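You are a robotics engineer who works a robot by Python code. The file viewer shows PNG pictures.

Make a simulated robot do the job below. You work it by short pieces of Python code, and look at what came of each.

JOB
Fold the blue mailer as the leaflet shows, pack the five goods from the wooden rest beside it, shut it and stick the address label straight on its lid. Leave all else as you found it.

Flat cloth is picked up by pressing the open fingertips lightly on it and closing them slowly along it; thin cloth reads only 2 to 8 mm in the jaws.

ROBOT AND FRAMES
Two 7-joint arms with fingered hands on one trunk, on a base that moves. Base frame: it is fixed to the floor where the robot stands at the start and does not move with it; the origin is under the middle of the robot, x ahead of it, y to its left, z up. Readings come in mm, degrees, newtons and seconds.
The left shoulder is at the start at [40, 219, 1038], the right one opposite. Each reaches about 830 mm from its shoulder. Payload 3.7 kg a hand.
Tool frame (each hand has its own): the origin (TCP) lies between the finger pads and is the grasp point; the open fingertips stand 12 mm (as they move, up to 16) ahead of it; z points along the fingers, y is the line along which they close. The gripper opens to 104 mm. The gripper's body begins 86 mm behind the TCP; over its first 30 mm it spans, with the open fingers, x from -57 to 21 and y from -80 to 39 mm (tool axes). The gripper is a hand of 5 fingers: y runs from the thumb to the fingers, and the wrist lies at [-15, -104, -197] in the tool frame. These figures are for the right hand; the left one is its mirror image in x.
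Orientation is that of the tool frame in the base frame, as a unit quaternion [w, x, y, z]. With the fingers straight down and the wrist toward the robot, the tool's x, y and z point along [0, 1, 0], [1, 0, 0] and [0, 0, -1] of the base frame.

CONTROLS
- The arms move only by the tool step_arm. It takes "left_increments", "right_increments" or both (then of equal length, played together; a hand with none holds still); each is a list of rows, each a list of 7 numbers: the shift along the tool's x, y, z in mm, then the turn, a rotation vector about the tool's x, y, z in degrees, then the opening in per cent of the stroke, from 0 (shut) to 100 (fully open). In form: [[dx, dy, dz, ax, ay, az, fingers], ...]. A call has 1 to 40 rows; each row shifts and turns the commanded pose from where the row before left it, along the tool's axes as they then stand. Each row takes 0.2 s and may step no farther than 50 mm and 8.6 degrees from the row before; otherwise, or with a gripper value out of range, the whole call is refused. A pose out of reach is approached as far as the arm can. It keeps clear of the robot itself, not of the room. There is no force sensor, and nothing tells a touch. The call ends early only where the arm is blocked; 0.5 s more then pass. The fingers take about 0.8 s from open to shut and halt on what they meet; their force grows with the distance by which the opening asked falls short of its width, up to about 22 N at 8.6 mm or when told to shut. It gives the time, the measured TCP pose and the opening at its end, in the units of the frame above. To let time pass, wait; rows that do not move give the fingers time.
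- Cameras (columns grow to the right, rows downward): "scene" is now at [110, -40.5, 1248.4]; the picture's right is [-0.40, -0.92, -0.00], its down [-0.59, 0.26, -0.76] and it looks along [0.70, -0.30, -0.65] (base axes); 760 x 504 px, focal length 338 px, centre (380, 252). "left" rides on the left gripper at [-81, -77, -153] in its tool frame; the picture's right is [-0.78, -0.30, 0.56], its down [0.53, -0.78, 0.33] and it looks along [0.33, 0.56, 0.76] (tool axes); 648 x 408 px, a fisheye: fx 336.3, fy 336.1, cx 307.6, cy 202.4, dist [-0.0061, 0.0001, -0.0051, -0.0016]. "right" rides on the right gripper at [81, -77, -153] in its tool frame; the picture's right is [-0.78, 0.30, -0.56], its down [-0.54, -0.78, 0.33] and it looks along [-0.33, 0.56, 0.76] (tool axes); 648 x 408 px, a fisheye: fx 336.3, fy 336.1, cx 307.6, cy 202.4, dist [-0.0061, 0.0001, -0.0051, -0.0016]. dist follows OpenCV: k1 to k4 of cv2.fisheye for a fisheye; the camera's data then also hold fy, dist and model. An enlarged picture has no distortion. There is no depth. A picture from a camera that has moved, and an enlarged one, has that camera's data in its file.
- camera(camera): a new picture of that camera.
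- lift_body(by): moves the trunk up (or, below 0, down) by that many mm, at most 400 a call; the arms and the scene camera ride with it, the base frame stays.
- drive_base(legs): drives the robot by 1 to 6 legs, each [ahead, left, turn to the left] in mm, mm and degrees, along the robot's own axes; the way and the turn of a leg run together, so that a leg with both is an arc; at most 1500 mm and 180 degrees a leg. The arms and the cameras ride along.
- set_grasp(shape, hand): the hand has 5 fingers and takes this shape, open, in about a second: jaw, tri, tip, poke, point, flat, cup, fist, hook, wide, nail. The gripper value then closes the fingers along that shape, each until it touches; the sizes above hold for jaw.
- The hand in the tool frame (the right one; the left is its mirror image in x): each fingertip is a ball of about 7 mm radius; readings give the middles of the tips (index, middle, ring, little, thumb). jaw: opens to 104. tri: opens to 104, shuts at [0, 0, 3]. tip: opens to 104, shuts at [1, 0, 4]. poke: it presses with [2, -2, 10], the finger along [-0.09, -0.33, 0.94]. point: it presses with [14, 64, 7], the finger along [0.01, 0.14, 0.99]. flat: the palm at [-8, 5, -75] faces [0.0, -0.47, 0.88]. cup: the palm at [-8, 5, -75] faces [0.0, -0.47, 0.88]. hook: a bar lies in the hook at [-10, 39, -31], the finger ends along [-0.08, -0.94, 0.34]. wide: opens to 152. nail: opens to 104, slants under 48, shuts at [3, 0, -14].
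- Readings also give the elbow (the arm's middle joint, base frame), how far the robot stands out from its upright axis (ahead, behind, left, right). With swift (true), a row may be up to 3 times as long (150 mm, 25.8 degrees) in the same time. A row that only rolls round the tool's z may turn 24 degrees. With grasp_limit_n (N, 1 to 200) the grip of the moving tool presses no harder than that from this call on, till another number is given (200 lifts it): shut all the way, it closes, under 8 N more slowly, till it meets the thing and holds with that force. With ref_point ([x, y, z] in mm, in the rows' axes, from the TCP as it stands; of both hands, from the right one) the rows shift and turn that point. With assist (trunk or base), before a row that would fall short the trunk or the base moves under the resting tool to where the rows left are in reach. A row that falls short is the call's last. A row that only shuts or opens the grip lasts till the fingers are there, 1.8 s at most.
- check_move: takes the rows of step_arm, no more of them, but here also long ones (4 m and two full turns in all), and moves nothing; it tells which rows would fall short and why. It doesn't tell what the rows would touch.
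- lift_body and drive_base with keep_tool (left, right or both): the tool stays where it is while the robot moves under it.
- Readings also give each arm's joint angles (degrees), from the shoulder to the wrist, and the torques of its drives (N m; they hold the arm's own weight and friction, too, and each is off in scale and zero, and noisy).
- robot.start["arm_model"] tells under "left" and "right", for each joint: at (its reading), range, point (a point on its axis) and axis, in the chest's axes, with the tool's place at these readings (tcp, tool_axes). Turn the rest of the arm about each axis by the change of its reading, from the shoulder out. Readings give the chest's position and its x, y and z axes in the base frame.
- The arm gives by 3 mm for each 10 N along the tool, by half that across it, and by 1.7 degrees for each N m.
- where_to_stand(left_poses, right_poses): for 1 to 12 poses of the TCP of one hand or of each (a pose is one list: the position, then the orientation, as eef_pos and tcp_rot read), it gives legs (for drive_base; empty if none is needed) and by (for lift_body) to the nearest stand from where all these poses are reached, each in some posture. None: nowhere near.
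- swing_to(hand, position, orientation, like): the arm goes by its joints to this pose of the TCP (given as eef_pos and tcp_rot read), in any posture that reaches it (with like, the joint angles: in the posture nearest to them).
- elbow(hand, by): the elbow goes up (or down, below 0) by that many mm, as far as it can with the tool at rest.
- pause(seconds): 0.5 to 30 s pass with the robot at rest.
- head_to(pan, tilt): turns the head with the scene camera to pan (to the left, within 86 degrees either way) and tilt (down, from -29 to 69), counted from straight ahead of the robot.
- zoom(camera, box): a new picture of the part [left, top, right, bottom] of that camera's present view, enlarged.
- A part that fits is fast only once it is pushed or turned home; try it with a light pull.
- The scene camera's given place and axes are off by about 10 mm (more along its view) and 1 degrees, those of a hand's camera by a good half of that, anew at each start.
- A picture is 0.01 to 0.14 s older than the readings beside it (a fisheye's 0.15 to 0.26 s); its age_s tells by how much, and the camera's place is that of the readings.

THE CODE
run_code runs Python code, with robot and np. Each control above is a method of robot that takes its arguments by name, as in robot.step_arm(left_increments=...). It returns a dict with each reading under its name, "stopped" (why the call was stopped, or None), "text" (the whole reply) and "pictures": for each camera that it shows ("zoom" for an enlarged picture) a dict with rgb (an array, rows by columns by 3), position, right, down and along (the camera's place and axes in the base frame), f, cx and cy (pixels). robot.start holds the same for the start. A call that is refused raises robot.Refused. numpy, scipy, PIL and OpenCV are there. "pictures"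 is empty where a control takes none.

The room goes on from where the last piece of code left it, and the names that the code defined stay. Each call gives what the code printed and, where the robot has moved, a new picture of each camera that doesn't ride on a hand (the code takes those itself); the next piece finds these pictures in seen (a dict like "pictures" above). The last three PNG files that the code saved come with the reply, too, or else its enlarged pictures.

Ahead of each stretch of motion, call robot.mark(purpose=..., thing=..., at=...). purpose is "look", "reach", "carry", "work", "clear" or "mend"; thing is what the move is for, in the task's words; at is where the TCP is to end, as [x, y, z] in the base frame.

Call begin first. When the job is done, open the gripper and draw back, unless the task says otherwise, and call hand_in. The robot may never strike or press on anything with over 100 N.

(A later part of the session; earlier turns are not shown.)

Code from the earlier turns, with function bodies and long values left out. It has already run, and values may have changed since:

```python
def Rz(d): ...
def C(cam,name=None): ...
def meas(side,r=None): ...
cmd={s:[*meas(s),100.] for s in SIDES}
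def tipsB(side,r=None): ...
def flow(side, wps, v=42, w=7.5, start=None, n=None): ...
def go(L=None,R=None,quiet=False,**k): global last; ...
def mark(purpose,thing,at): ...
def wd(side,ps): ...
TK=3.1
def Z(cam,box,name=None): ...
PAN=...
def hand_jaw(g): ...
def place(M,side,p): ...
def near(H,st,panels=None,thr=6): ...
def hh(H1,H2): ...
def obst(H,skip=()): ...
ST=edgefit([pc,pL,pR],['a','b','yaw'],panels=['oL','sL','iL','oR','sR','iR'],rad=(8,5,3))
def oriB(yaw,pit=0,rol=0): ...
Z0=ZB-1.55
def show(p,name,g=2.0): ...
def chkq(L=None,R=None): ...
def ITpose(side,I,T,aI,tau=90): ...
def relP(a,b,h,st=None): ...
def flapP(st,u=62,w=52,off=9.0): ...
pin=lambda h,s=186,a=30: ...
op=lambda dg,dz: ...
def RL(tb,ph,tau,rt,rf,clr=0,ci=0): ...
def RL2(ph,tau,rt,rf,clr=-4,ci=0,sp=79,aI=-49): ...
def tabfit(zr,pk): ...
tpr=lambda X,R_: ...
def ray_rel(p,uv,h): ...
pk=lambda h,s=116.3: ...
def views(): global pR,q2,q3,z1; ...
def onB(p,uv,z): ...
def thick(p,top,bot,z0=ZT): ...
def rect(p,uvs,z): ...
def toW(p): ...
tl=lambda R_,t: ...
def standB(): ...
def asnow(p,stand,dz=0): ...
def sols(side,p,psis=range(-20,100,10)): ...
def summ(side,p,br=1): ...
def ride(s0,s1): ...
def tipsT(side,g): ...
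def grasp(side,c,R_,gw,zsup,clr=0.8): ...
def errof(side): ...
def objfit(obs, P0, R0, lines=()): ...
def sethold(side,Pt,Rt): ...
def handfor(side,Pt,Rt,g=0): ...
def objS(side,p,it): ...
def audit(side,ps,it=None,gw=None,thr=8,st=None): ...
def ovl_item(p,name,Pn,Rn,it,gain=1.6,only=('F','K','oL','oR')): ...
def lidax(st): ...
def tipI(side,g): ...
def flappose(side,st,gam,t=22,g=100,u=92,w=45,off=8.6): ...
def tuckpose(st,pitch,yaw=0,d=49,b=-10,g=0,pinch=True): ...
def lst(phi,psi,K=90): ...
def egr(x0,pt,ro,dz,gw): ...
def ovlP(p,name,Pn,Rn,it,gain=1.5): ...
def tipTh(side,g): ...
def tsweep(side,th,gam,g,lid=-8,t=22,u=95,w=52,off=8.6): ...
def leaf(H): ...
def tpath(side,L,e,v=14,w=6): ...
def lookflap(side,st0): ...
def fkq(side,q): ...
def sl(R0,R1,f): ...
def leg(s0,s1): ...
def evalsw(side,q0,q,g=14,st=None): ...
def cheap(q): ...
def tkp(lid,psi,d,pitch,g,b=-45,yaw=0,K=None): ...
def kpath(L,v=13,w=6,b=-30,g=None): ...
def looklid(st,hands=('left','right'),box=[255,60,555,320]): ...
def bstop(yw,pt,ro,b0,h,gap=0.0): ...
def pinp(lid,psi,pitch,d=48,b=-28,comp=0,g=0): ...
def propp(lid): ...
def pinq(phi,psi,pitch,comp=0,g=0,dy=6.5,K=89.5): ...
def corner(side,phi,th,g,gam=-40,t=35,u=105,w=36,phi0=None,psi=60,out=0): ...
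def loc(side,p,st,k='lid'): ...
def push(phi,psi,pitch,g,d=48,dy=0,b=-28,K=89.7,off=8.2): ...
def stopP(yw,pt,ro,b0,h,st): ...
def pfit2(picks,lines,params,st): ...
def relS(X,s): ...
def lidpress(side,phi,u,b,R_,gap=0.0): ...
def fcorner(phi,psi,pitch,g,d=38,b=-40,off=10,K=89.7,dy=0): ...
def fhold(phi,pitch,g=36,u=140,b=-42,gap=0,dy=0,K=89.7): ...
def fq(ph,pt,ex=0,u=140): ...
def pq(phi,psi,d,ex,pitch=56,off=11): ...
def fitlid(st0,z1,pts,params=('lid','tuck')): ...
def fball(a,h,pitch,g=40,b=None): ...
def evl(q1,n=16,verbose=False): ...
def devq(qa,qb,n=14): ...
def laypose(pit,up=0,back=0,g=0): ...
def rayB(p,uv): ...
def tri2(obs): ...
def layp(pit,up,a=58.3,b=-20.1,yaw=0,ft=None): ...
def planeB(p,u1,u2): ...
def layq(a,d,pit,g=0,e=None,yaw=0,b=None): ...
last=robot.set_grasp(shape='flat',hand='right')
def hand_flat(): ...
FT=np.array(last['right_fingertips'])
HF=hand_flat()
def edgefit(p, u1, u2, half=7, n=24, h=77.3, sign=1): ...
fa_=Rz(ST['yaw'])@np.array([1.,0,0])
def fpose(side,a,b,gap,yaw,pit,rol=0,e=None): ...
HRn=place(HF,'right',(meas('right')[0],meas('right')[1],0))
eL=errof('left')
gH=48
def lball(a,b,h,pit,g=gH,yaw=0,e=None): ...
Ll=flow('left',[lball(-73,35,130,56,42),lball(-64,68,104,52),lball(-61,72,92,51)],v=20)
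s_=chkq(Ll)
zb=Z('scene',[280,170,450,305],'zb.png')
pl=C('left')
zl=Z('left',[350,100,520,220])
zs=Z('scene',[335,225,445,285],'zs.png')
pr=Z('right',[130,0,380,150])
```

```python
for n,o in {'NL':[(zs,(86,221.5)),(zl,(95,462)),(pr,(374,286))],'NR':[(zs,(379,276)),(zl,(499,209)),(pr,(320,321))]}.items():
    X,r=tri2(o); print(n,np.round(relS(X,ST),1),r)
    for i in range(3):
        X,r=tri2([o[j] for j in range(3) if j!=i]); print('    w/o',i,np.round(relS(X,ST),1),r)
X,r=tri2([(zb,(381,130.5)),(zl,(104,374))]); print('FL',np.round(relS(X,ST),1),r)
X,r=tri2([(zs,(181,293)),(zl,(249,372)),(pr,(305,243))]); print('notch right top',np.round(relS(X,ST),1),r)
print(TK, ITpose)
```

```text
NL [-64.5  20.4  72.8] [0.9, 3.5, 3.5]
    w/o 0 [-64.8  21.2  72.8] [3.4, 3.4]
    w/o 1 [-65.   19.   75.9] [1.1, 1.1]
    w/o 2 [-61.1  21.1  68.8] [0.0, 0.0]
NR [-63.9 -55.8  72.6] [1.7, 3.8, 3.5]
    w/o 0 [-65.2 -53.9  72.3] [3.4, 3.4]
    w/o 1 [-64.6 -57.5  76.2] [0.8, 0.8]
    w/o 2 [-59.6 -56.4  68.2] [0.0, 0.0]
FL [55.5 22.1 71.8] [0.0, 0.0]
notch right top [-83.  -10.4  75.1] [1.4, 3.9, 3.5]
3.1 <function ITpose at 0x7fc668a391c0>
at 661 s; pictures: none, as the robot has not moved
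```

```python
c=cmd['left']; cr=cmd['right']
mark('work','smooth the address label down',cr[0]+7.3*fa_)
Ll=[(c[0]+[0,0,-4],c[1],gH),(c[0]+[0,0,-7],c[1],gH)]
Rr=[cr,(cr[0]+[0,0,-1.5],cr[1],100),(cr[0]+[0,0,-1.5]+2.5*fa_,cr[1],100),(cr[0]+[0,0,-1.5]+5.5*fa_,cr[1],100),(cr[0]+[0,0,-1.5]+7.8*fa_,cr[1],100)]
go(Ll,Rr); print([np.round(relS(t,ST),1).tolist() for t in tipsB('left')]); print([np.round(relS(t,ST),1).tolist() for t in tipsB('right')],last['right_fingertips'])
zb=Z('scene',[280,170,450,305],'zb.png'); zs=Z('scene',[335,225,445,285],'zs.png')
```

```text
t 662.5 | ["left joints allow a turn about the tool's z of: [110.0, -140.0]", "right joints allow a turn about the tool's z of: [30.0, -120.0]"]
left P [-53.4  49.2 864.2] err [-4.6  2.8  2.9] rot [-0.1 -0.2  0.1] gap 48.6 q [ 28.  50. -74. 123. 127.  55. -82.]
right P [  13.5 -149.9  822.9] err [-0.   0.3  2.9] rot [ 0.4 -0.6 -0. ] gap 0.0 q [ 47.  36. -54.  76. 112. -52. -69.]
[[-63.9, 63.3, 82.8], [-63.2, 80.8, 84.4], [-66.4, 96.5, 86.9], [-74.6, 113.0, 96.5], [-105.1, 69.7, 34.4]]
[[15.7, -28.4, 83.3], [38.4, -17.3, 81.4], [61.8, -26.0, 84.8], [84.5, -50.8, 87.2], [-11.5, -73.9, 87.4]] [[12.8, 95.8, -23.8], [-10.2, 104.3, -17.5], [-33.4, 97.2, -24.4], [-55.4, 75.2, -37.3], [41.2, 57.3, -47.0]]
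at 662 s; pictures: scene, zb.png, zs.png
```

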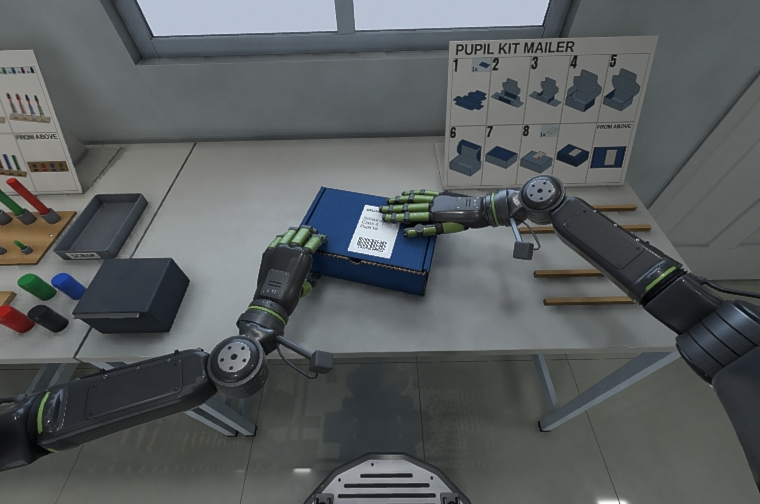

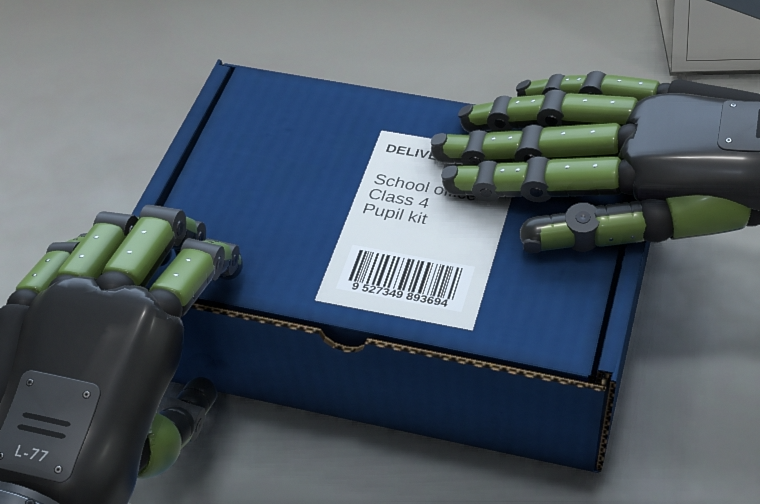

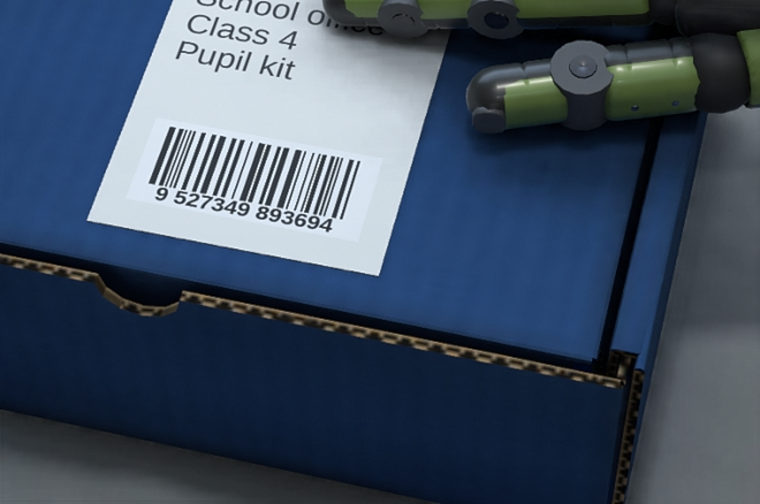

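```python
pr=Z('right',[240,20,340,110]); show(pr,'zr.png',1.8); zl=Z('left',[240,160,360,280]); show(zl,'zl.png',1.8); zl2=Z('left',[380,60,500,170]); show(zl2,'zl2.png',1.2)
print(last['left_joint torques'],last['right_joint torques'],last['left_fingertips'])
```

```text
[10.98, 1.68, 7.76, 4.94, -1.24, 0.26, 0.23] [11.13, 3.32, 3.0, 1.56, -0.08, 0.23, -0.02] [[-6.4, 30.5, 4.7], [11.1, 32.3, 4.3], [26.8, 32.2, 0.2], [43.3, 34.6, -12.2], [0.1, -33.0, 2.9]]
at 662 s; pictures: zr.png, zl.png, zl2.png
```

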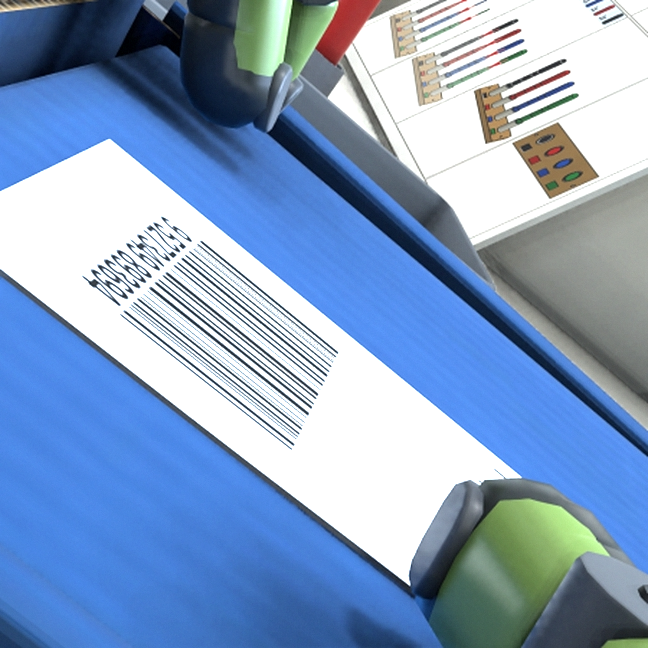

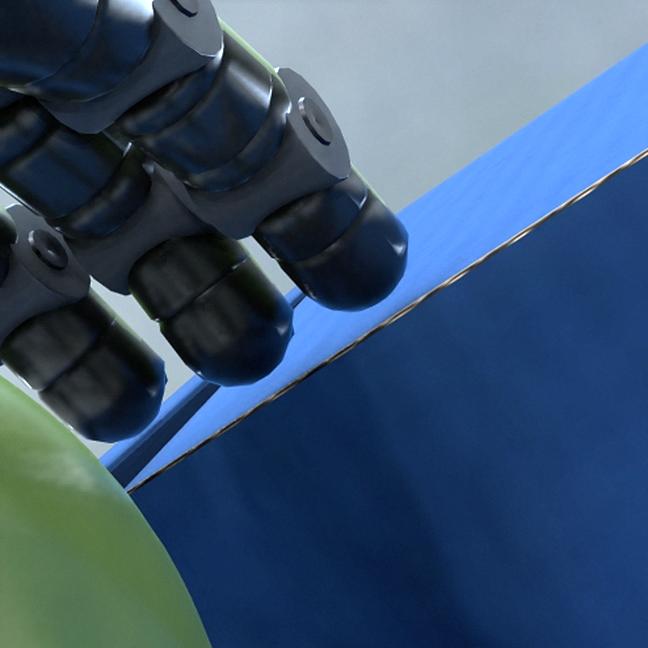

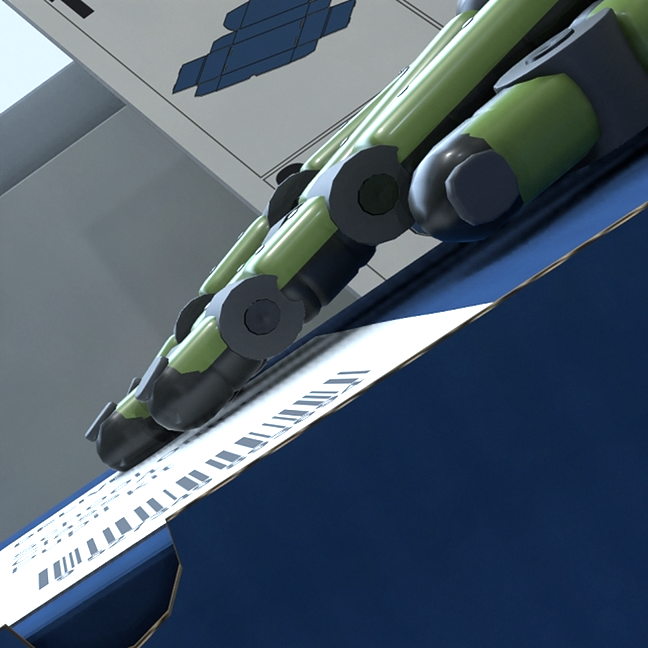

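```python
def onrel(p,uv,ax,val):
    o,d=rayB(p,uv); o_=np.array(relS(o,ST)); d_=np.array(relS(o+d,ST))-o_; return (o_+d_*(val-o_[ax])/d_[ax]).round(1)
print('NL',onrel(pr,(109,139),1,19.5))
for uv in [(228,127),(205,115),(190,95),(250,125),(182,60)]: print(uv,onrel(pr,uv,1,63.3))
print('edge',[onrel(pr,uv,1,-57.3) for uv in [(0,270),(0,277),(200,424),(196,431),(410,588),(405,595)]])
z1=Z('right',[215,45,275,105]); show(z1,'z1.png',1.3)
HRn=place(HF,'right',(meas('right')[0],meas('right')[1],0)); print(near(HRn,dict(ST,lid=91.6),thr=6))
```

```text
NL [-66.1  19.5  67.5]
(228, 127) [-37.7  63.3  91. ]
(205, 115) [-37.7  63.3  91. ]
(190, 95) [-70.9  63.3  91. ]
(250, 125) [-37.7  63.3  91. ]
(182, 60) [-70.9  63.3  91. ]
edge [array([-57.5, -57.3,  84.6]), array([-57.5, -57.3,  84.6]), array([-37.7, -57.3,  84.6]), array([-37.7, -57.3,  84.6]), array([  1.9, -57.3,  84.6]), array([  1.9, -57.3,  84.6])]
[(-3.6, 'lid', 'ring', [175, -26], 'out'), (-3.1, 'lid', 'middle', [197, -16], 'out'), (-1.7, 'lid', 'index', [219, -29], 'out'), (1.1, 'K', 'little', [156, -51], 'out'), (1.1, 'lid', 'little', [156, -51], 'out'), (1.7, 'iR', 'thumb', [1, -208], 'in'), (1.7, 'sR', 'thumb', [1, -208], 'out'), (1.8, 'lid', 'thumb', [247, -74], 'out'), (3.1, 'oR', 'thumb', [4, -202], 'out'), (5.2, 'dR', 'thumb', [236, -112], 'in')]
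at 662 s; pictures: z1.png
```

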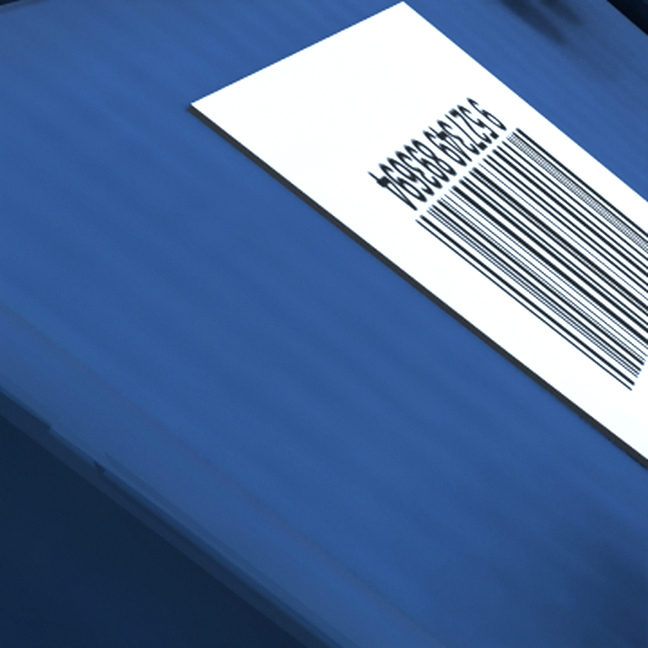

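```python
def onrel(p,uv,ax,val):
    o,d=rayB(p,uv); M=Rz(-ST['yaw']); o_=M@(o-np.array([ST['a'],ST['b'],Z0])); d_=M@d; return (o_+d_*(val-o_[ax])/d_[ax]).round(1)
print('NL',onrel(pr,(109,139),1,19.5))
for uv in [(228,127),(205,115),(190,95),(250,125),(182,60)]: print(uv,onrel(pr,uv,1,63.3))
print('edge',[onrel(pr,uv,1,-57.3).tolist() for uv in [(0,270),(0,277),(200,424),(196,431),(410,588),(405,595)]])
print('left edge',[onrel(pr,uv,1,20).tolist() for uv in [(338,331),(520,478)]])
print('F top from left cam',[onrel(zl,uv,0,-83).tolist() for uv in [(130,492),(400,315),(647,153)]],[onrel(zl2,uv,0,-83).tolist() for uv in [(168,520),(647,205)]])
```

```text
NL [-64.6  19.5  77.3]
(228, 127) [-57.4  63.3  80.8]
(205, 115) [-60.7  63.3  80. ]
(190, 95) [-63.6  63.3  80.6]
(250, 125) [-55.2  63.3  83. ]
(182, 60) [-66.8  63.3  83.3]
edge [[-58.2, -57.3, 77.3], [-57.9, -57.3, 76.8], [-37.9, -57.3, 78.1], [-37.8, -57.3, 77.4], [-14.7, -57.3, 78.9], [-14.7, -57.3, 78.1]]
left edge [[-31.2, 20.0, 77.9], [-2.7, 20.0, 79.1]]
F top from left cam [[-83.0, 94.3, 74.5], [-83.0, 55.9, 74.4], [-83.0, 25.0, 74.4]] [[-83.0, -10.7, 74.3], [-83.0, -67.1, 74.3]]
at 662 s; pictures: none, as the robot has not moved
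```

```python
print('label right edge',[onrel(zl2,uv,1,-57).tolist() for uv in [(493,303),(420,316),(345,330)]])
print('index',[onrel(zl2,uv,0,15.7).tolist() for uv in [(185,432),(205,425),(235,398)]],'middle',[onrel(zl2,uv,0,38.4).tolist() for uv in [(120,471),(135,466)]],'thumb',[onrel(zl2,uv,0,-11.5).tolist() for uv in [(470,242),(500,230)]])
P_,R_=meas('right'); print([np.round(relS(P_+R_@t,ST),1).tolist() for t in FT])
z2=Z('left',[385,110,445,165]); show(z2,'z2.png',1.0); z3=Z('left',[450,20,600,120]); show(z3,'z3.png',1.8)
```

```text
label right edge [[-57.4, -57.0, 72.2], [-22.4, -57.0, 73.2], [31.4, -57.0, 74.6]]
index [[15.7, -23.4, 76.5], [15.7, -26.8, 75.5], [15.7, -33.5, 76.5]] middle [[38.4, -10.5, 76.1], [38.4, -13.4, 75.3]] thumb [[-11.5, -70.4, 77.5], [-11.5, -74.5, 76.5]]
[[16.5, -28.7, 84.1], [39.0, -16.3, 83.1], [60.4, -26.3, 83.2], [84.5, -50.8, 87.2], [-11.5, -73.9, 87.4]]
at 662 s; pictures: z2.png, z3.png
```

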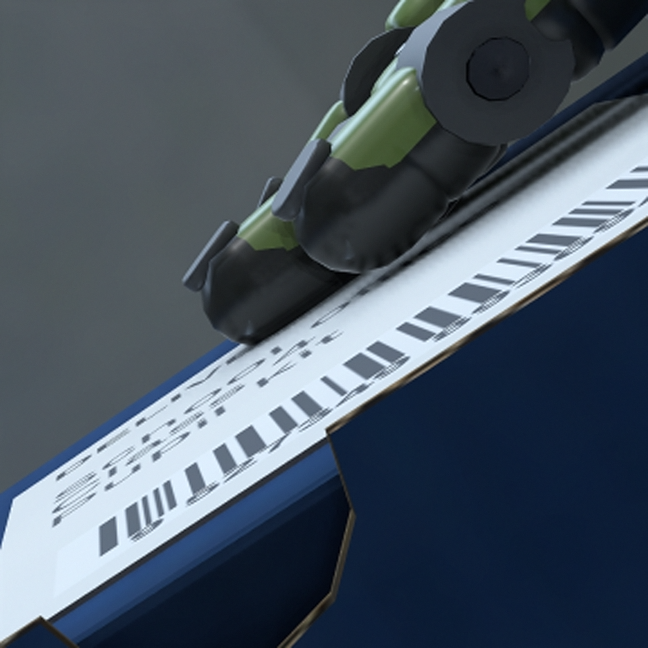

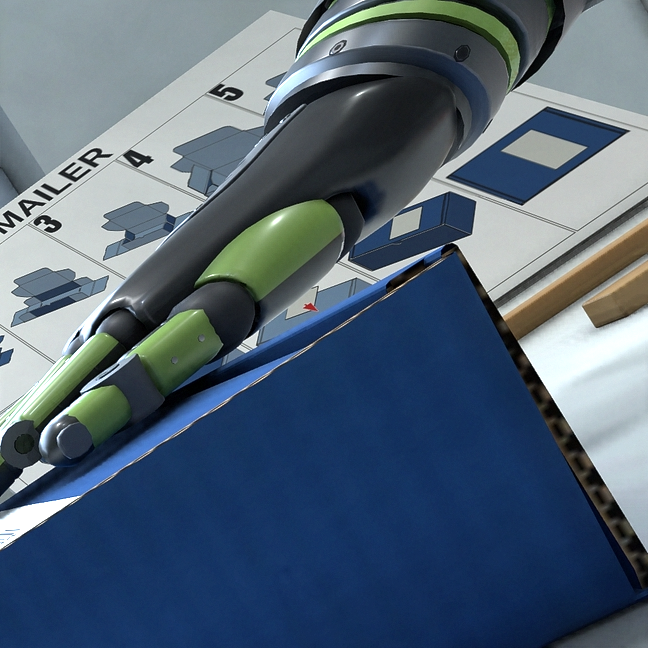

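```python
hc=lambda a: 82.7+0.027*(a-28)
STs=dict(ST,lid=91.8)
def fp(a,b,depth,pit=13,rol=0,yaw=92,e=None):
    R_=oriB(yaw,pit,rol); return (relP(a,b,hc(a)-depth)-R_@FT[1]-(np.zeros(3) if e is None else e),R_,100)
def tiph(p): 
    X=np.array([relS(p[0]+p[1]@t,ST) for t in FT]); return np.c_[X[:,:2],X[:,2]-hc(X[:,0])].round(1).tolist()
for pit in (12,16,20):
    for rol in (-3.5,):
        print(pit,rol,tiph(fp(28,0,0,pit,rol)))
        for a,b in ((-42,27),(-42,-10),(-42,-43),(28,-43)):
            p=fp(a,b,5,pit+1.5,rol); H=place({k:HF[k] for k in ('thumb','palm','little','index')},'right',p)
            print('    ',a,b,[x[:3] for x in near(H,STs,thr=14,panels=['F','sR','oR','iR','K'])[:3]])
```

```text
12 -3.5 [[5.3, -11.9, 3.1], [28.0, 0.0, 0.0], [49.3, -9.6, 3.0], [72.8, -32.4, 13.4], [-23.2, -55.3, 15.9]]
     -42 27 [(4.7, 'F', 'thumb'), (7.6, 'F', 'index')]
     -42 -10 [(4.7, 'F', 'thumb'), (7.6, 'F', 'index')]
     -42 -43 [(4.7, 'F', 'thumb'), (7.6, 'F', 'index'), (8.1, 'oR', 'thumb')]
     28 -43 [(5.7, 'K', 'little'), (6.1, 'iR', 'thumb'), (6.1, 'sR', 'thumb')]
16 -3.5 [[5.4, -12.2, 2.3], [28.0, -0.0, 0.0], [49.3, -9.7, 2.3], [73.0, -33.1, 11.0], [-22.9, -56.4, 12.1]]
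     -42 27 [(1.5, 'F', 'thumb'), (7.6, 'F', 'index'), (11.1, 'iR', 'thumb')]
     -42 -10 [(1.5, 'F', 'thumb'), (7.6, 'F', 'index'), (8.0, 'iR', 'thumb')]
     -42 -43 [(1.5, 'F', 'thumb'), (2.9, 'oR', 'thumb'), (4.4, 'sR', 'thumb')]
     28 -43 [(1.2, 'iR', 'thumb'), (1.2, 'sR', 'thumb'), (3.4, 'oR', 'thumb')]
20 -3.5 [[5.4, -12.4, 1.5], [28.0, 0.0, 0.0], [49.4, -9.8, 1.5], [73.2, -33.7, 8.6], [-22.7, -57.2, 8.3]]
     -42 27 [(-2.5, 'F', 'thumb'), (1.4, 'iR', 'thumb'), (1.4, 'sR', 'thumb')]
     -42 -10 [(-2.5, 'F', 'thumb'), (0.6, 'iR', 'thumb'), (0.6, 'sR', 'thumb')]
     -42 -43 [(-2.4, 'F', 'thumb'), (-2.0, 'oR', 'thumb'), (0.5, 'sR', 'thumb')]
     28 -43 [(-3.8, 'iR', 'thumb'), (-3.8, 'sR', 'thumb'), (-2.1, 'oR', 'thumb')]
at 662 s; pictures: none, as the robot has not moved
```

```python
c=cmd['left']; eR=np.array([0,0.3,1.0])
Rr=flow('right',[fp(39,-17,-2.5,18,-2,e=eR),fp(38,-18,-1,12,-3.5,e=eR)],w=5)+[fp(38,-18,2,12,-3.5,e=eR)]
Ll=flow('left',[(c[0]+[1.5,-0.5,-7],c[1],gH)],n=3)
s_=chkq(Ll,Rr); print(len(Rr),s_); assert 'every row' in s_
go(Ll,Rr); print([np.round(relS(t,ST),1).tolist() for t in tipsB('left')],last['left_fingertips']); print(tiph(meas('right')),(np.array(last['right_fingertips'])-FT).round(1).tolist())
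zb=Z('scene',[280,170,450,305],'zb.png'); z2=Z('left',[360,80,470,180]); show(z2,'z2.png',1.0); zl=Z('left',[240,160,360,280]); show(zl,'zl.png',1.8)
```

```text
4 check 4 : every row is in reach
t 663.8 | ["left joints allow a turn about the tool's z of: [110.0, -140.0]", "right joints allow a turn about the tool's z of: [200.0, -130.0]"]
left P [-50.6  48.1 859.9] err [-3.2  2.2  5.6] rot [-0.2 -0.2  0. ] gap 50.9 q [ 28.  50. -74. 122. 127.  55. -81.]
right P [  10.6 -164.5  843.1] err [-1.  -0.6  1.7] rot [ 0.2 -0.3  0.1] gap 0.0 q [ 57.  40. -64.  84.  98. -53. -52.]
[[-60.3, 63.1, 80.9], [-60.0, 81.1, 80.7], [-63.3, 96.2, 82.6], [-71.5, 112.7, 92.2], [-102.1, 69.4, 30.1]] [[-6.3, 32.7, 3.6], [11.7, 32.8, 4.0], [26.8, 32.2, 0.2], [43.3, 34.6, -12.2], [0.1, -33.0, 2.9]]
[[14.2, -31.3, 2.2], [36.9, -19.3, -0.7], [58.1, -28.8, 2.3], [81.7, -51.7, 12.7], [-14.3, -74.8, 14.5]] [[-0.1, 0.5, 0.2], [-0.5, -0.8, -1.4], [-1.1, 2.3, -1.2], [0.0, 0.0, 0.0], [0.0, 0.0, 0.0]]
at 664 s; pictures: scene, zb.png, z2.png, zl.png
```

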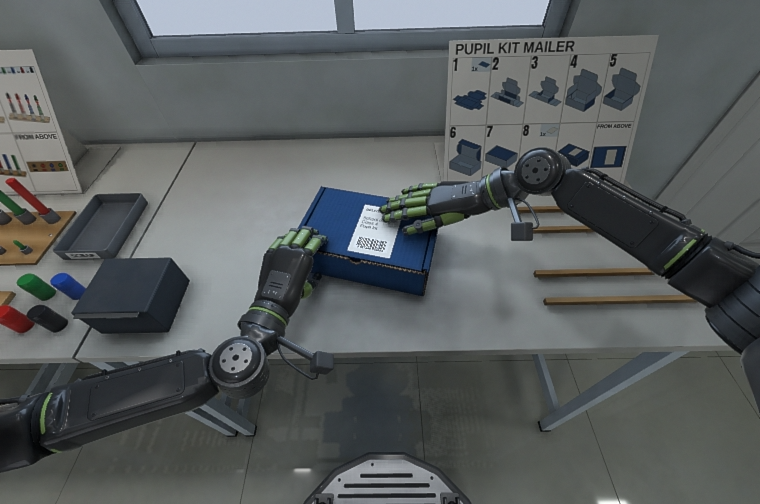

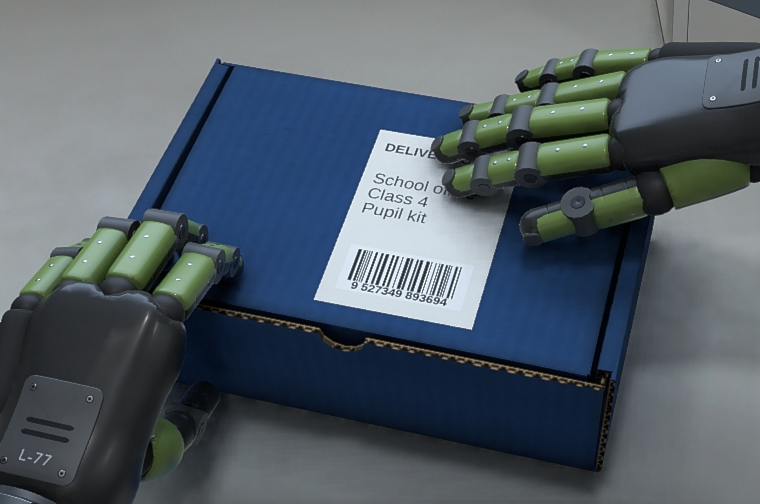

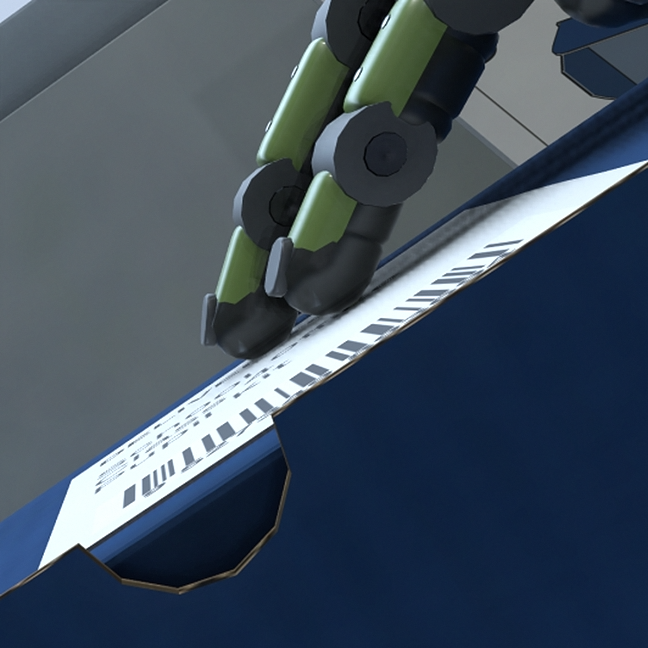

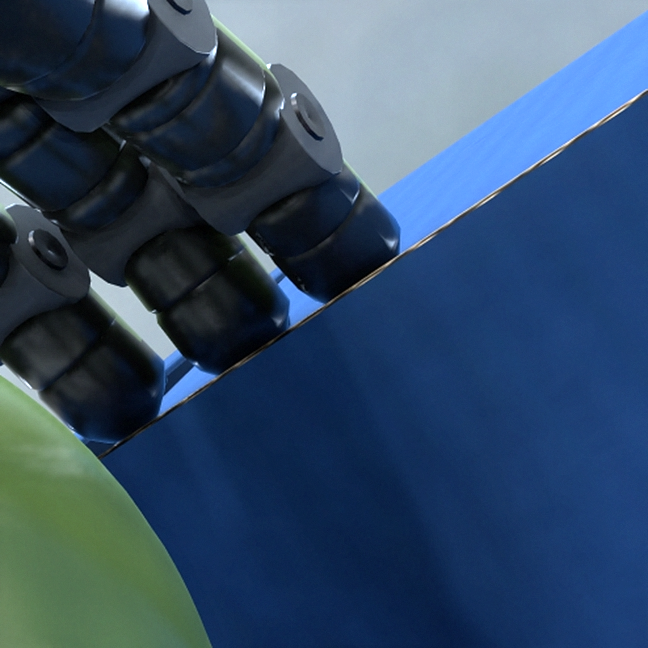

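```python
Rr=[fp(39.5,-18,3,12,-3.5,e=eR),fp(42.5,-18,3.2,12,-3.5,e=eR),fp(45.3,-18,3.2,12,-3.5,e=eR)]
go(None,Rr); print(tiph(meas('right')),(np.array(last['right_fingertips'])-FT).round(1).tolist())
zb2=Z('scene',[280,170,450,305],'zb.png'); z2=Z('left',[360,80,470,180]); show(z2,'z2.png',1.0)
def labelpose(p):
    return [edgefit(p,(378,137),(320,290),half=5,h=76.5),edgefit(p,(322,301),(466,327.5),half=7,h=75.3),edgefit(p,(500,235),(475,320),half=5,h=76)]
print(labelpose(zb)); print(labelpose(zb2))
```

```text
t 664.9 | ["right joints allow a turn about the tool's z of: [200.0, -120.0]"]
left P [-50.9  48.8 860. ] err [-3.5  2.9  5.7] rot [-0.2 -0.2  0. ] gap 50.4 q [ 28.  50. -74. 122. 127.  55. -81.]
right P [  17.6 -166.   840.4] err [-1.1 -0.1 -0. ] rot [ 0.4 -0.3  0.4] gap 0.0 q [ 57.  38. -63.  81. 100. -54. -54.]
[[21.0, -31.1, -0.4], [43.6, -19.0, -3.3], [64.9, -28.4, -0.3], [88.6, -51.2, 9.9], [-7.2, -74.7, 12.0]] [[0.1, 1.6, -0.6], [1.4, 1.5, -2.3], [-1.1, 2.3, -1.2], [0.0, 0.0, 0.0], [0.0, 0.0, 0.0]]
[(array([-9.1, 19.8]), 1.0, 0.04, 106), (array([-65.5, -20.2]), 0.44, 0.04, 70), (array([-33.4, -57.1]), 0.76, 0.04, 54)]
[(array([-9.3, 19.9]), 1.02, 0.04, 106), (array([-65.6, -19.9]), 0.48, 0.05, 70), (array([-33.6, -57. ]), 0.81, 0.05, 54)]
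at 665 s; pictures: scene, zb.png, z2.png
```

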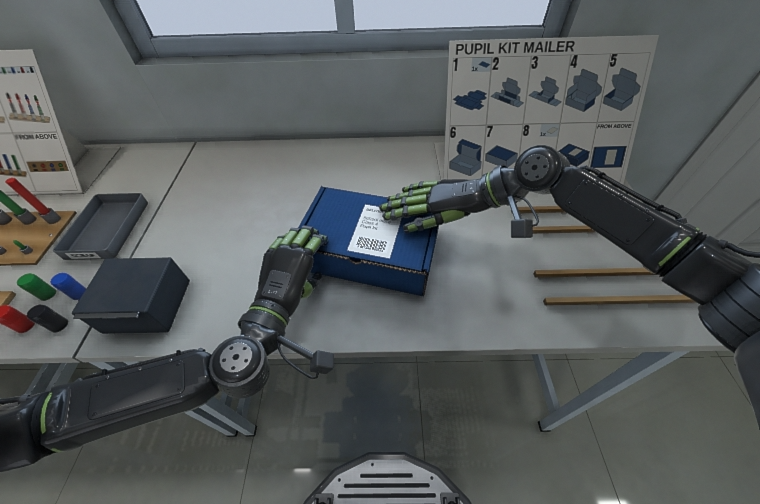

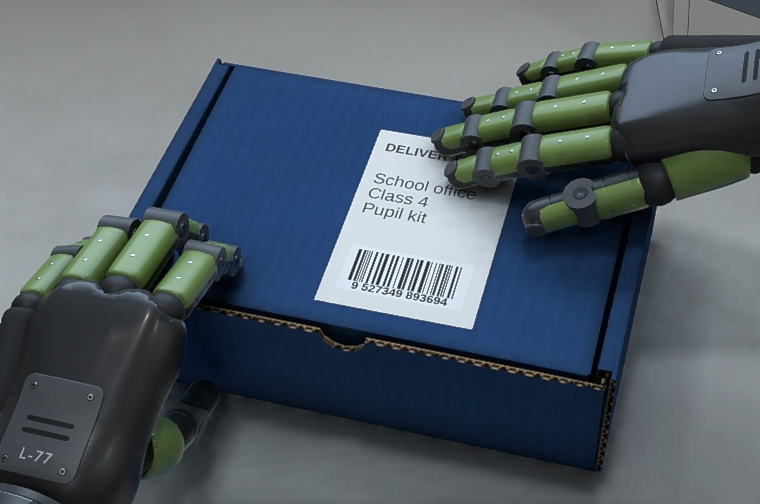

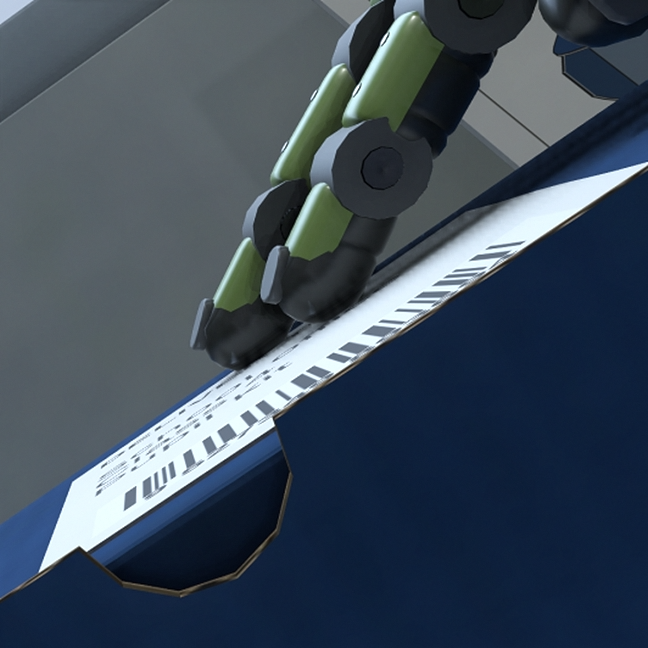

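```python
eR=np.array([-1,-0.3,0.5]); DEP=6.8
def serp(pts,start):
    out=[]; cur=np.array(start,float)
    for q in pts:
        q=np.array(q,float); d=np.linalg.norm(q-cur)
        fr=[0.14,0.4,0.68,0.91,1.0] if d>45 else [0.55,1.0]
        out+=[fp(*(cur+(q-cur)*f),DEP,12,-3.5,e=eR) for f in fr]; cur=q
    return out
Rr=serp([(28,-10),(-42.5,-10),(-42.5,9),(28.5,9)],(45,-18))
HLn=place(hand_jaw(gH),'left',(meas('left')[0],meas('left')[1],0))
s_=chkq(None,Rr); print(len(Rr),s_,min(hh(place(HF,'right',p),HLn) for p in Rr+serp([(-42.5,28)],(28,28))[-1:])); assert 'every row' in s_
mark('work','smooth the address label down',Rr[-1][0])
go(None,Rr); print(tiph(meas('right')),(np.array(last['right_fingertips'])-FT).round(1).tolist())
zb2=Z('scene',[280,170,450,305],'zb.png'); z2=Z('left',[340,80,470,200]); show(z2,'z2.png',1.0); print(labelpose(zb2)[:2])
```

```text
14 check 14 : every row is in reach (25, 'middle', 'index')
t 668.2 | ["right joints allow a turn about the tool's z of: [140.0, -130.0]"]
left P [-51.7  48.  860. ] err [-4.3  2.1  5.7] rot [-0.2 -0.4  0.1] gap 50.1 q [ 28.  50. -74. 122. 126.  54. -81.]
right P [  10.  -133.2  840.4] err [-0.7  1.6  3.5] rot [ 0.9 -0.3  0.5] gap 96.1 q [ 57.  36. -64.  84.  96. -51. -49.]
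[[4.8, -1.9, 0.7], [27.3, 10.3, -2.1], [48.7, 0.8, 0.7], [72.5, -22.0, 10.8], [-23.4, -45.7, 12.8]] [[0.3, -0.2, 0.7], [-0.2, 1.3, -0.9], [0.2, 1.9, -1.0], [0.0, 0.0, 0.0], [0.0, 0.0, 0.0]]
[(array([-8.9, 19.8]), 1.0, 0.22, 106), (array([-65.6, -19.7]), 0.49, 0.05, 70)]
at 668 s; pictures: scene, zb.png, z2.png
```

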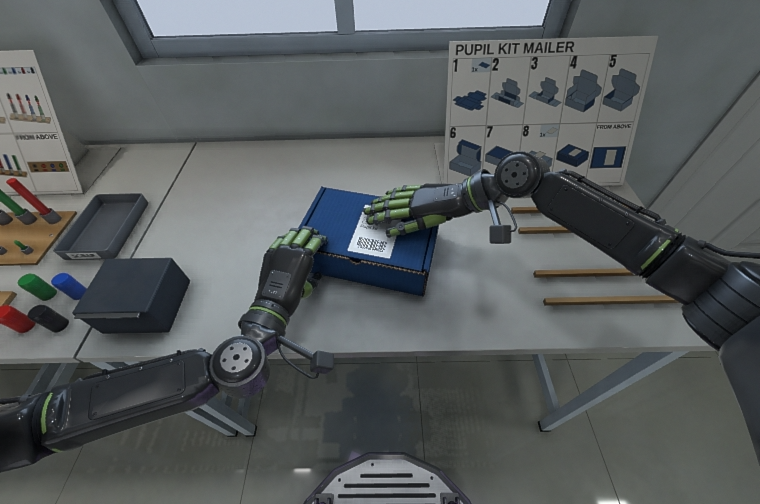

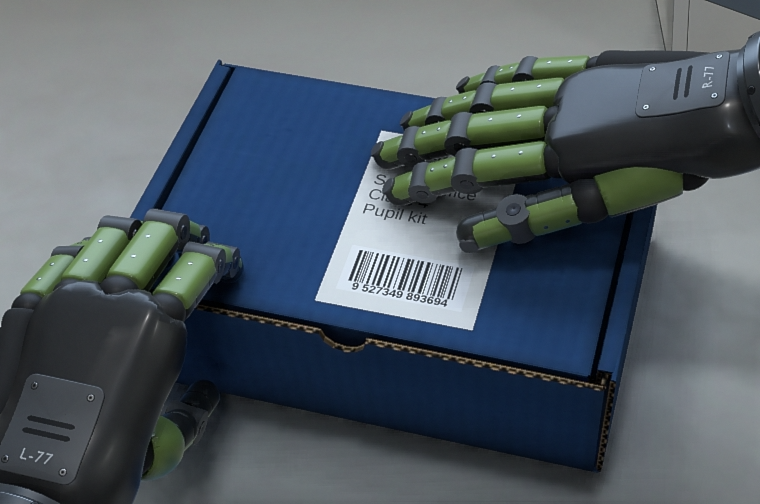

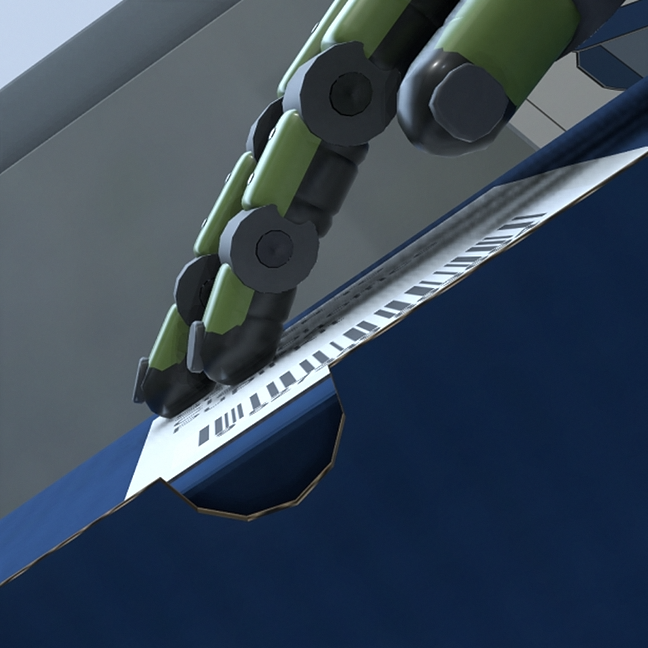

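```python
PI_,RO_=8,2.5; DEP=7.0
def serp(pts,start):
    out=[]; cur=np.array(start,float)
    for q in pts:
        q=np.array(q,float); d=np.linalg.norm(q-cur)
        fr=[0.12,0.36,0.62,0.87,1.0] if d>45 else [0.6,1.0]
        out+=[fp(*(cur+(q-cur)*f),DEP,PI_,RO_,e=eR) for f in fr]; cur=q
    return out
print(tiph(fp(-61,0,2,PI_+1,RO_)))
for a,b in ((-61,16),(-61,-53),(47,-53),(0,-53)):
    H=place({k:HF[k] for k in ('thumb','palm','little','index','ring')},'right',fp(a,b,2,PI_+1,RO_)); print(a,b,[x[:3] for x in near(H,STs,thr=10,panels=['F','sR','oR','iR','K'])[:3]])
R1=[fp(38,13,DEP,10,-0.5,e=eR),fp(47,15.5,DEP,PI_,RO_,e=eR)]+serp([(-61,15.5),(-61,-1.5),(47,-1.5)],(47,15.5))
R2=serp([(47,-19),(-61,-19),(-61,-36.5),(47,-36.5),(47,-53.5),(-61,-53.5)],(47,-1.5))
s_=chkq(None,R1+R2); print(len(R1),len(R2),s_,min(hh(place(HF,'right',p),HLn) for p in R1+R2)); assert 'every row' in s_
mark('work','smooth the address label down',R2[-1][0])
go(None,R1); print(tiph(meas('right')),(np.array(last['right_fingertips'])-FT).round(1).tolist())
zb2=Z('scene',[280,170,450,305],'zb.png'); z2=Z('left',[340,80,470,200]); show(z2,'z2.png',1.0); print(labelpose(zb2)[:2])
```

```text
[[-83.3, -11.7, 4.0], [-61.0, -0.0, -2.0], [-39.5, -9.4, -0.7], [-14.8, -31.7, 8.5], [-110.3, -54.2, 22.0]]
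-61 16 [(-1.5, 'F', 'index')]
-61 -53 [(-4.3, 'F', 'index')]
47 -53 [(2.5, 'K', 'ring')]
0 -53 []
14 21 check 35 : every row is in reach (33, 'middle', 'index')
t 671.5 | ["right joints allow a turn about the tool's z of: [210.0, -70.0]"]
left P [-52.   47.9 859.9] err [-4.7  2.   5.6] rot [-0.2 -0.5  0. ] gap 50.0 q [ 28.  50. -74. 122. 127.  55. -81.]
right P [  20.7 -150.7  848.9] err [-0.6  0.8  3.6] rot [ 1.1 -0.6  0.6] gap 96.1 q [ 62.  34. -65.  75. 101. -60. -50.]
[[23.7, -13.0, 4.1], [45.9, -1.0, -1.7], [67.5, -10.2, -0.3], [92.3, -32.2, 8.9], [-3.0, -55.8, 21.8]] [[0.2, -0.6, -0.8], [1.3, -0.3, -1.5], [0.2, 1.9, -1.0], [0.0, 0.0, 0.0], [0.0, 0.0, 0.0]]
[(array([-9.7, 19.8]), 1.01, 0.05, 106), (array([-65.5, -19.8]), 0.48, 0.04, 70)]
at 671 s; pictures: scene, zb.png, z2.png
```

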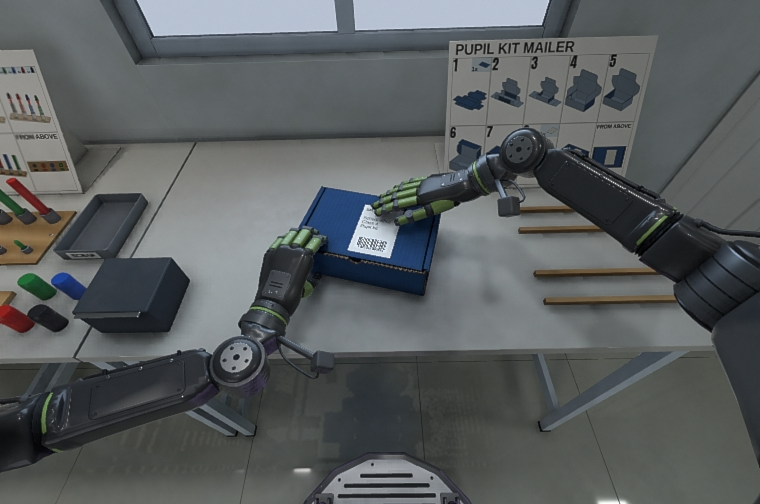

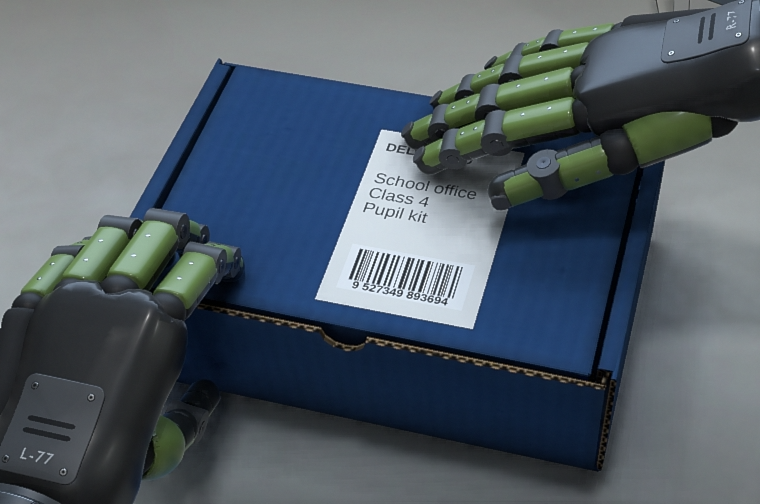

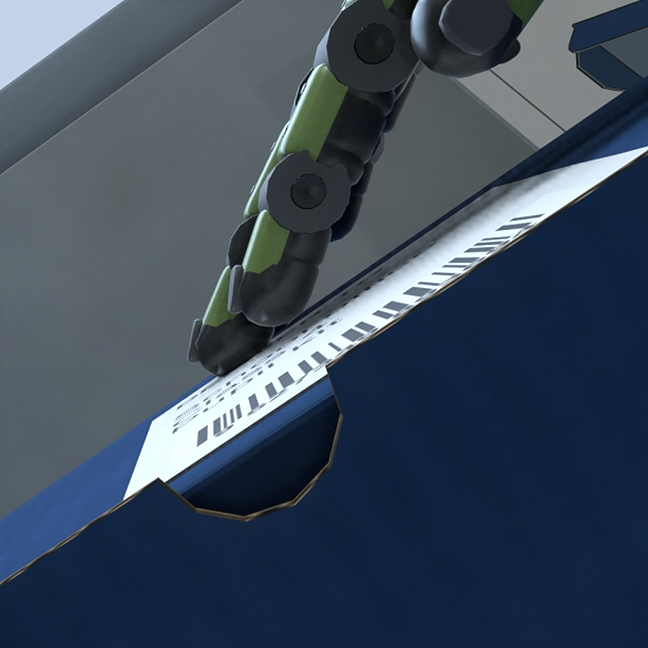

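```python
PI_,RO_=3,3.5
R2=[fp(47,-12,DEP,5.5,3,e=eR),fp(47,-19,DEP,PI_,RO_,e=eR)]+serp([(-60.5,-19),(-60.5,-36.5),(47,-36.5),(47,-53.5),(-60.5,-53.5)],(47,-19))
print(tiph(fp(-60.5,-53,2,PI_+1,RO_)))
s_=chkq(None,R2); print(len(R2),s_,wd('right',R2).max()); assert 'every row' in s_
go(None,R2); print(tiph(meas('right')),(np.array(last['right_fingertips'])-FT).round(1).tolist())
zb2=Z('scene',[280,170,450,305],'zb.png'); z2=Z('left',[360,40,560,200]); show(z2,'z2.png',1.0); print(labelpose(zb2)[:1])
```

```text
[[-82.6, -64.3, 5.4], [-60.5, -53.0, -2.0], [-38.9, -62.1, -0.2], [-14.0, -83.3, 10.5], [-109.2, -105.2, 27.4]]
21 check 21 : every row is in reach 509.0
t 676.2 | ["right joints allow a turn about the tool's z of: [170.0, -160.0]"]
left P [-51.3  47.7 859.9] err [-4.   1.8  5.6] rot [-0.1 -0.3  0.1] gap 49.7 q [ 28.  50. -74. 122. 126.  55. -81.]
right P [ -93.5 -176.2  855. ] err [ 3.2 -1.1  3.3] rot [ 1.4 -0.7 -1. ] gap 96.1 q [ 59.  51. -70. 107.  92. -55. -29.]
[[-77.0, -65.0, 5.6], [-54.6, -54.0, -1.5], [-33.1, -63.5, 0.4], [-8.7, -85.1, 11.1], [-104.3, -105.6, 27.2]] [[0.2, -0.6, -0.8], [-0.6, -0.5, -1.0], [-1.3, -0.1, -0.6], [0.0, 0.0, 0.0], [0.0, 0.0, 0.0]]
[(array([-8.9, 19.8]), 1.02, 0.04, 106)]
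at 676 s; pictures: scene, zb.png, z2.png
```

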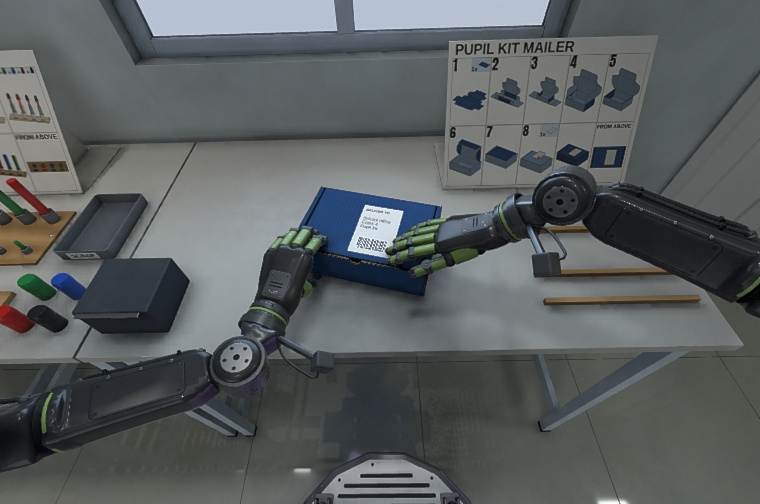

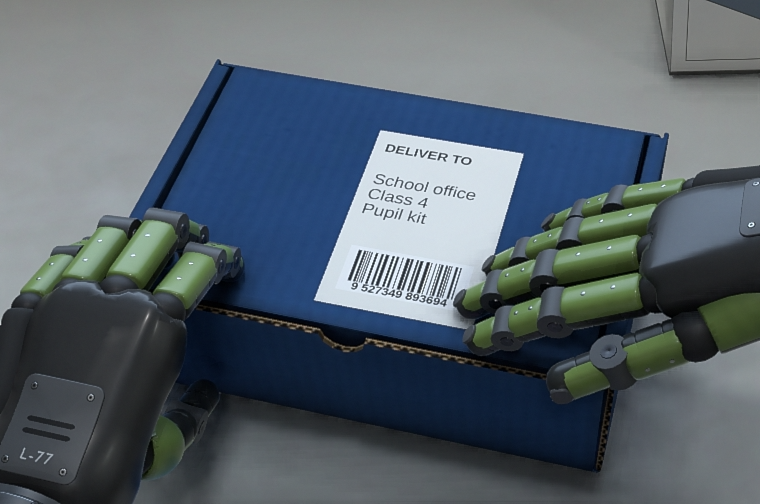

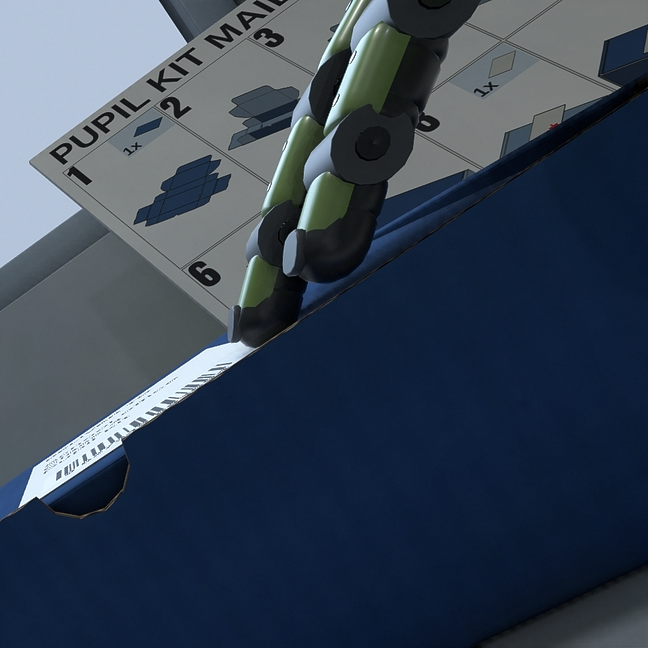

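```python
eN=np.array([0,0,0.5])
R3=[fp(-61,-48,-5,PI_,RO_,e=eN),fp(-62,-15,-9,PI_,RO_,e=eN),fp(-62,12,-5,PI_,RO_,e=eN),fp(-62,16,1,PI_,RO_,e=eN),fp(-62,16,DEP,PI_,RO_,e=eN)]+[fp(-62,b,DEP,PI_,RO_,e=eN) for b in (8,-10,-30,-48,-57)]
s_=chkq(None,R3); print(len(R3),s_,min(hh(place(HF,'right',p),HLn) for p in R3)); assert 'every row' in s_
mark('work','smooth the address label down',R3[-1][0])
go(None,R3); print(tiph(meas('right')),(np.array(last['right_fingertips'])-FT).round(1).tolist())
zb2=Z('scene',[280,170,450,305],'zb.png'); print(labelpose(zb2)[:1])
```

```text
10 check 10 : every row is in reach (32, 'middle', 'index')
t 678.7 | ["right joints allow a turn about the tool's z of: [170.0, -160.0]"]
left P [-50.6  47.8 860.5] err [-3.3  1.9  6.2] rot [-0.2 -0.4  0.1] gap 49.9 q [ 28.  50. -74. 122. 126.  55. -81.]
right P [ -99.3 -179.   851.9] err [ 0.8 -0.6  0.3] rot [ 0.5 -0.3 -0. ] gap 96.1 q [ 58.  51. -69. 107.  92. -57. -29.]
[[-83.2, -68.8, 1.2], [-61.1, -57.6, -6.2], [-39.5, -66.6, -4.2], [-14.6, -87.7, 6.7], [-109.8, -109.6, 23.5]] [[0.2, -0.6, -0.8], [0.6, 2.4, -5.8], [-1.0, 2.7, -2.1], [0.0, 0.0, 0.0], [0.0, 0.0, 0.0]]
[(array([-9.2, 19.6]), 1.03, 0.04, 106)]
at 679 s; pictures: scene, zb.png
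```

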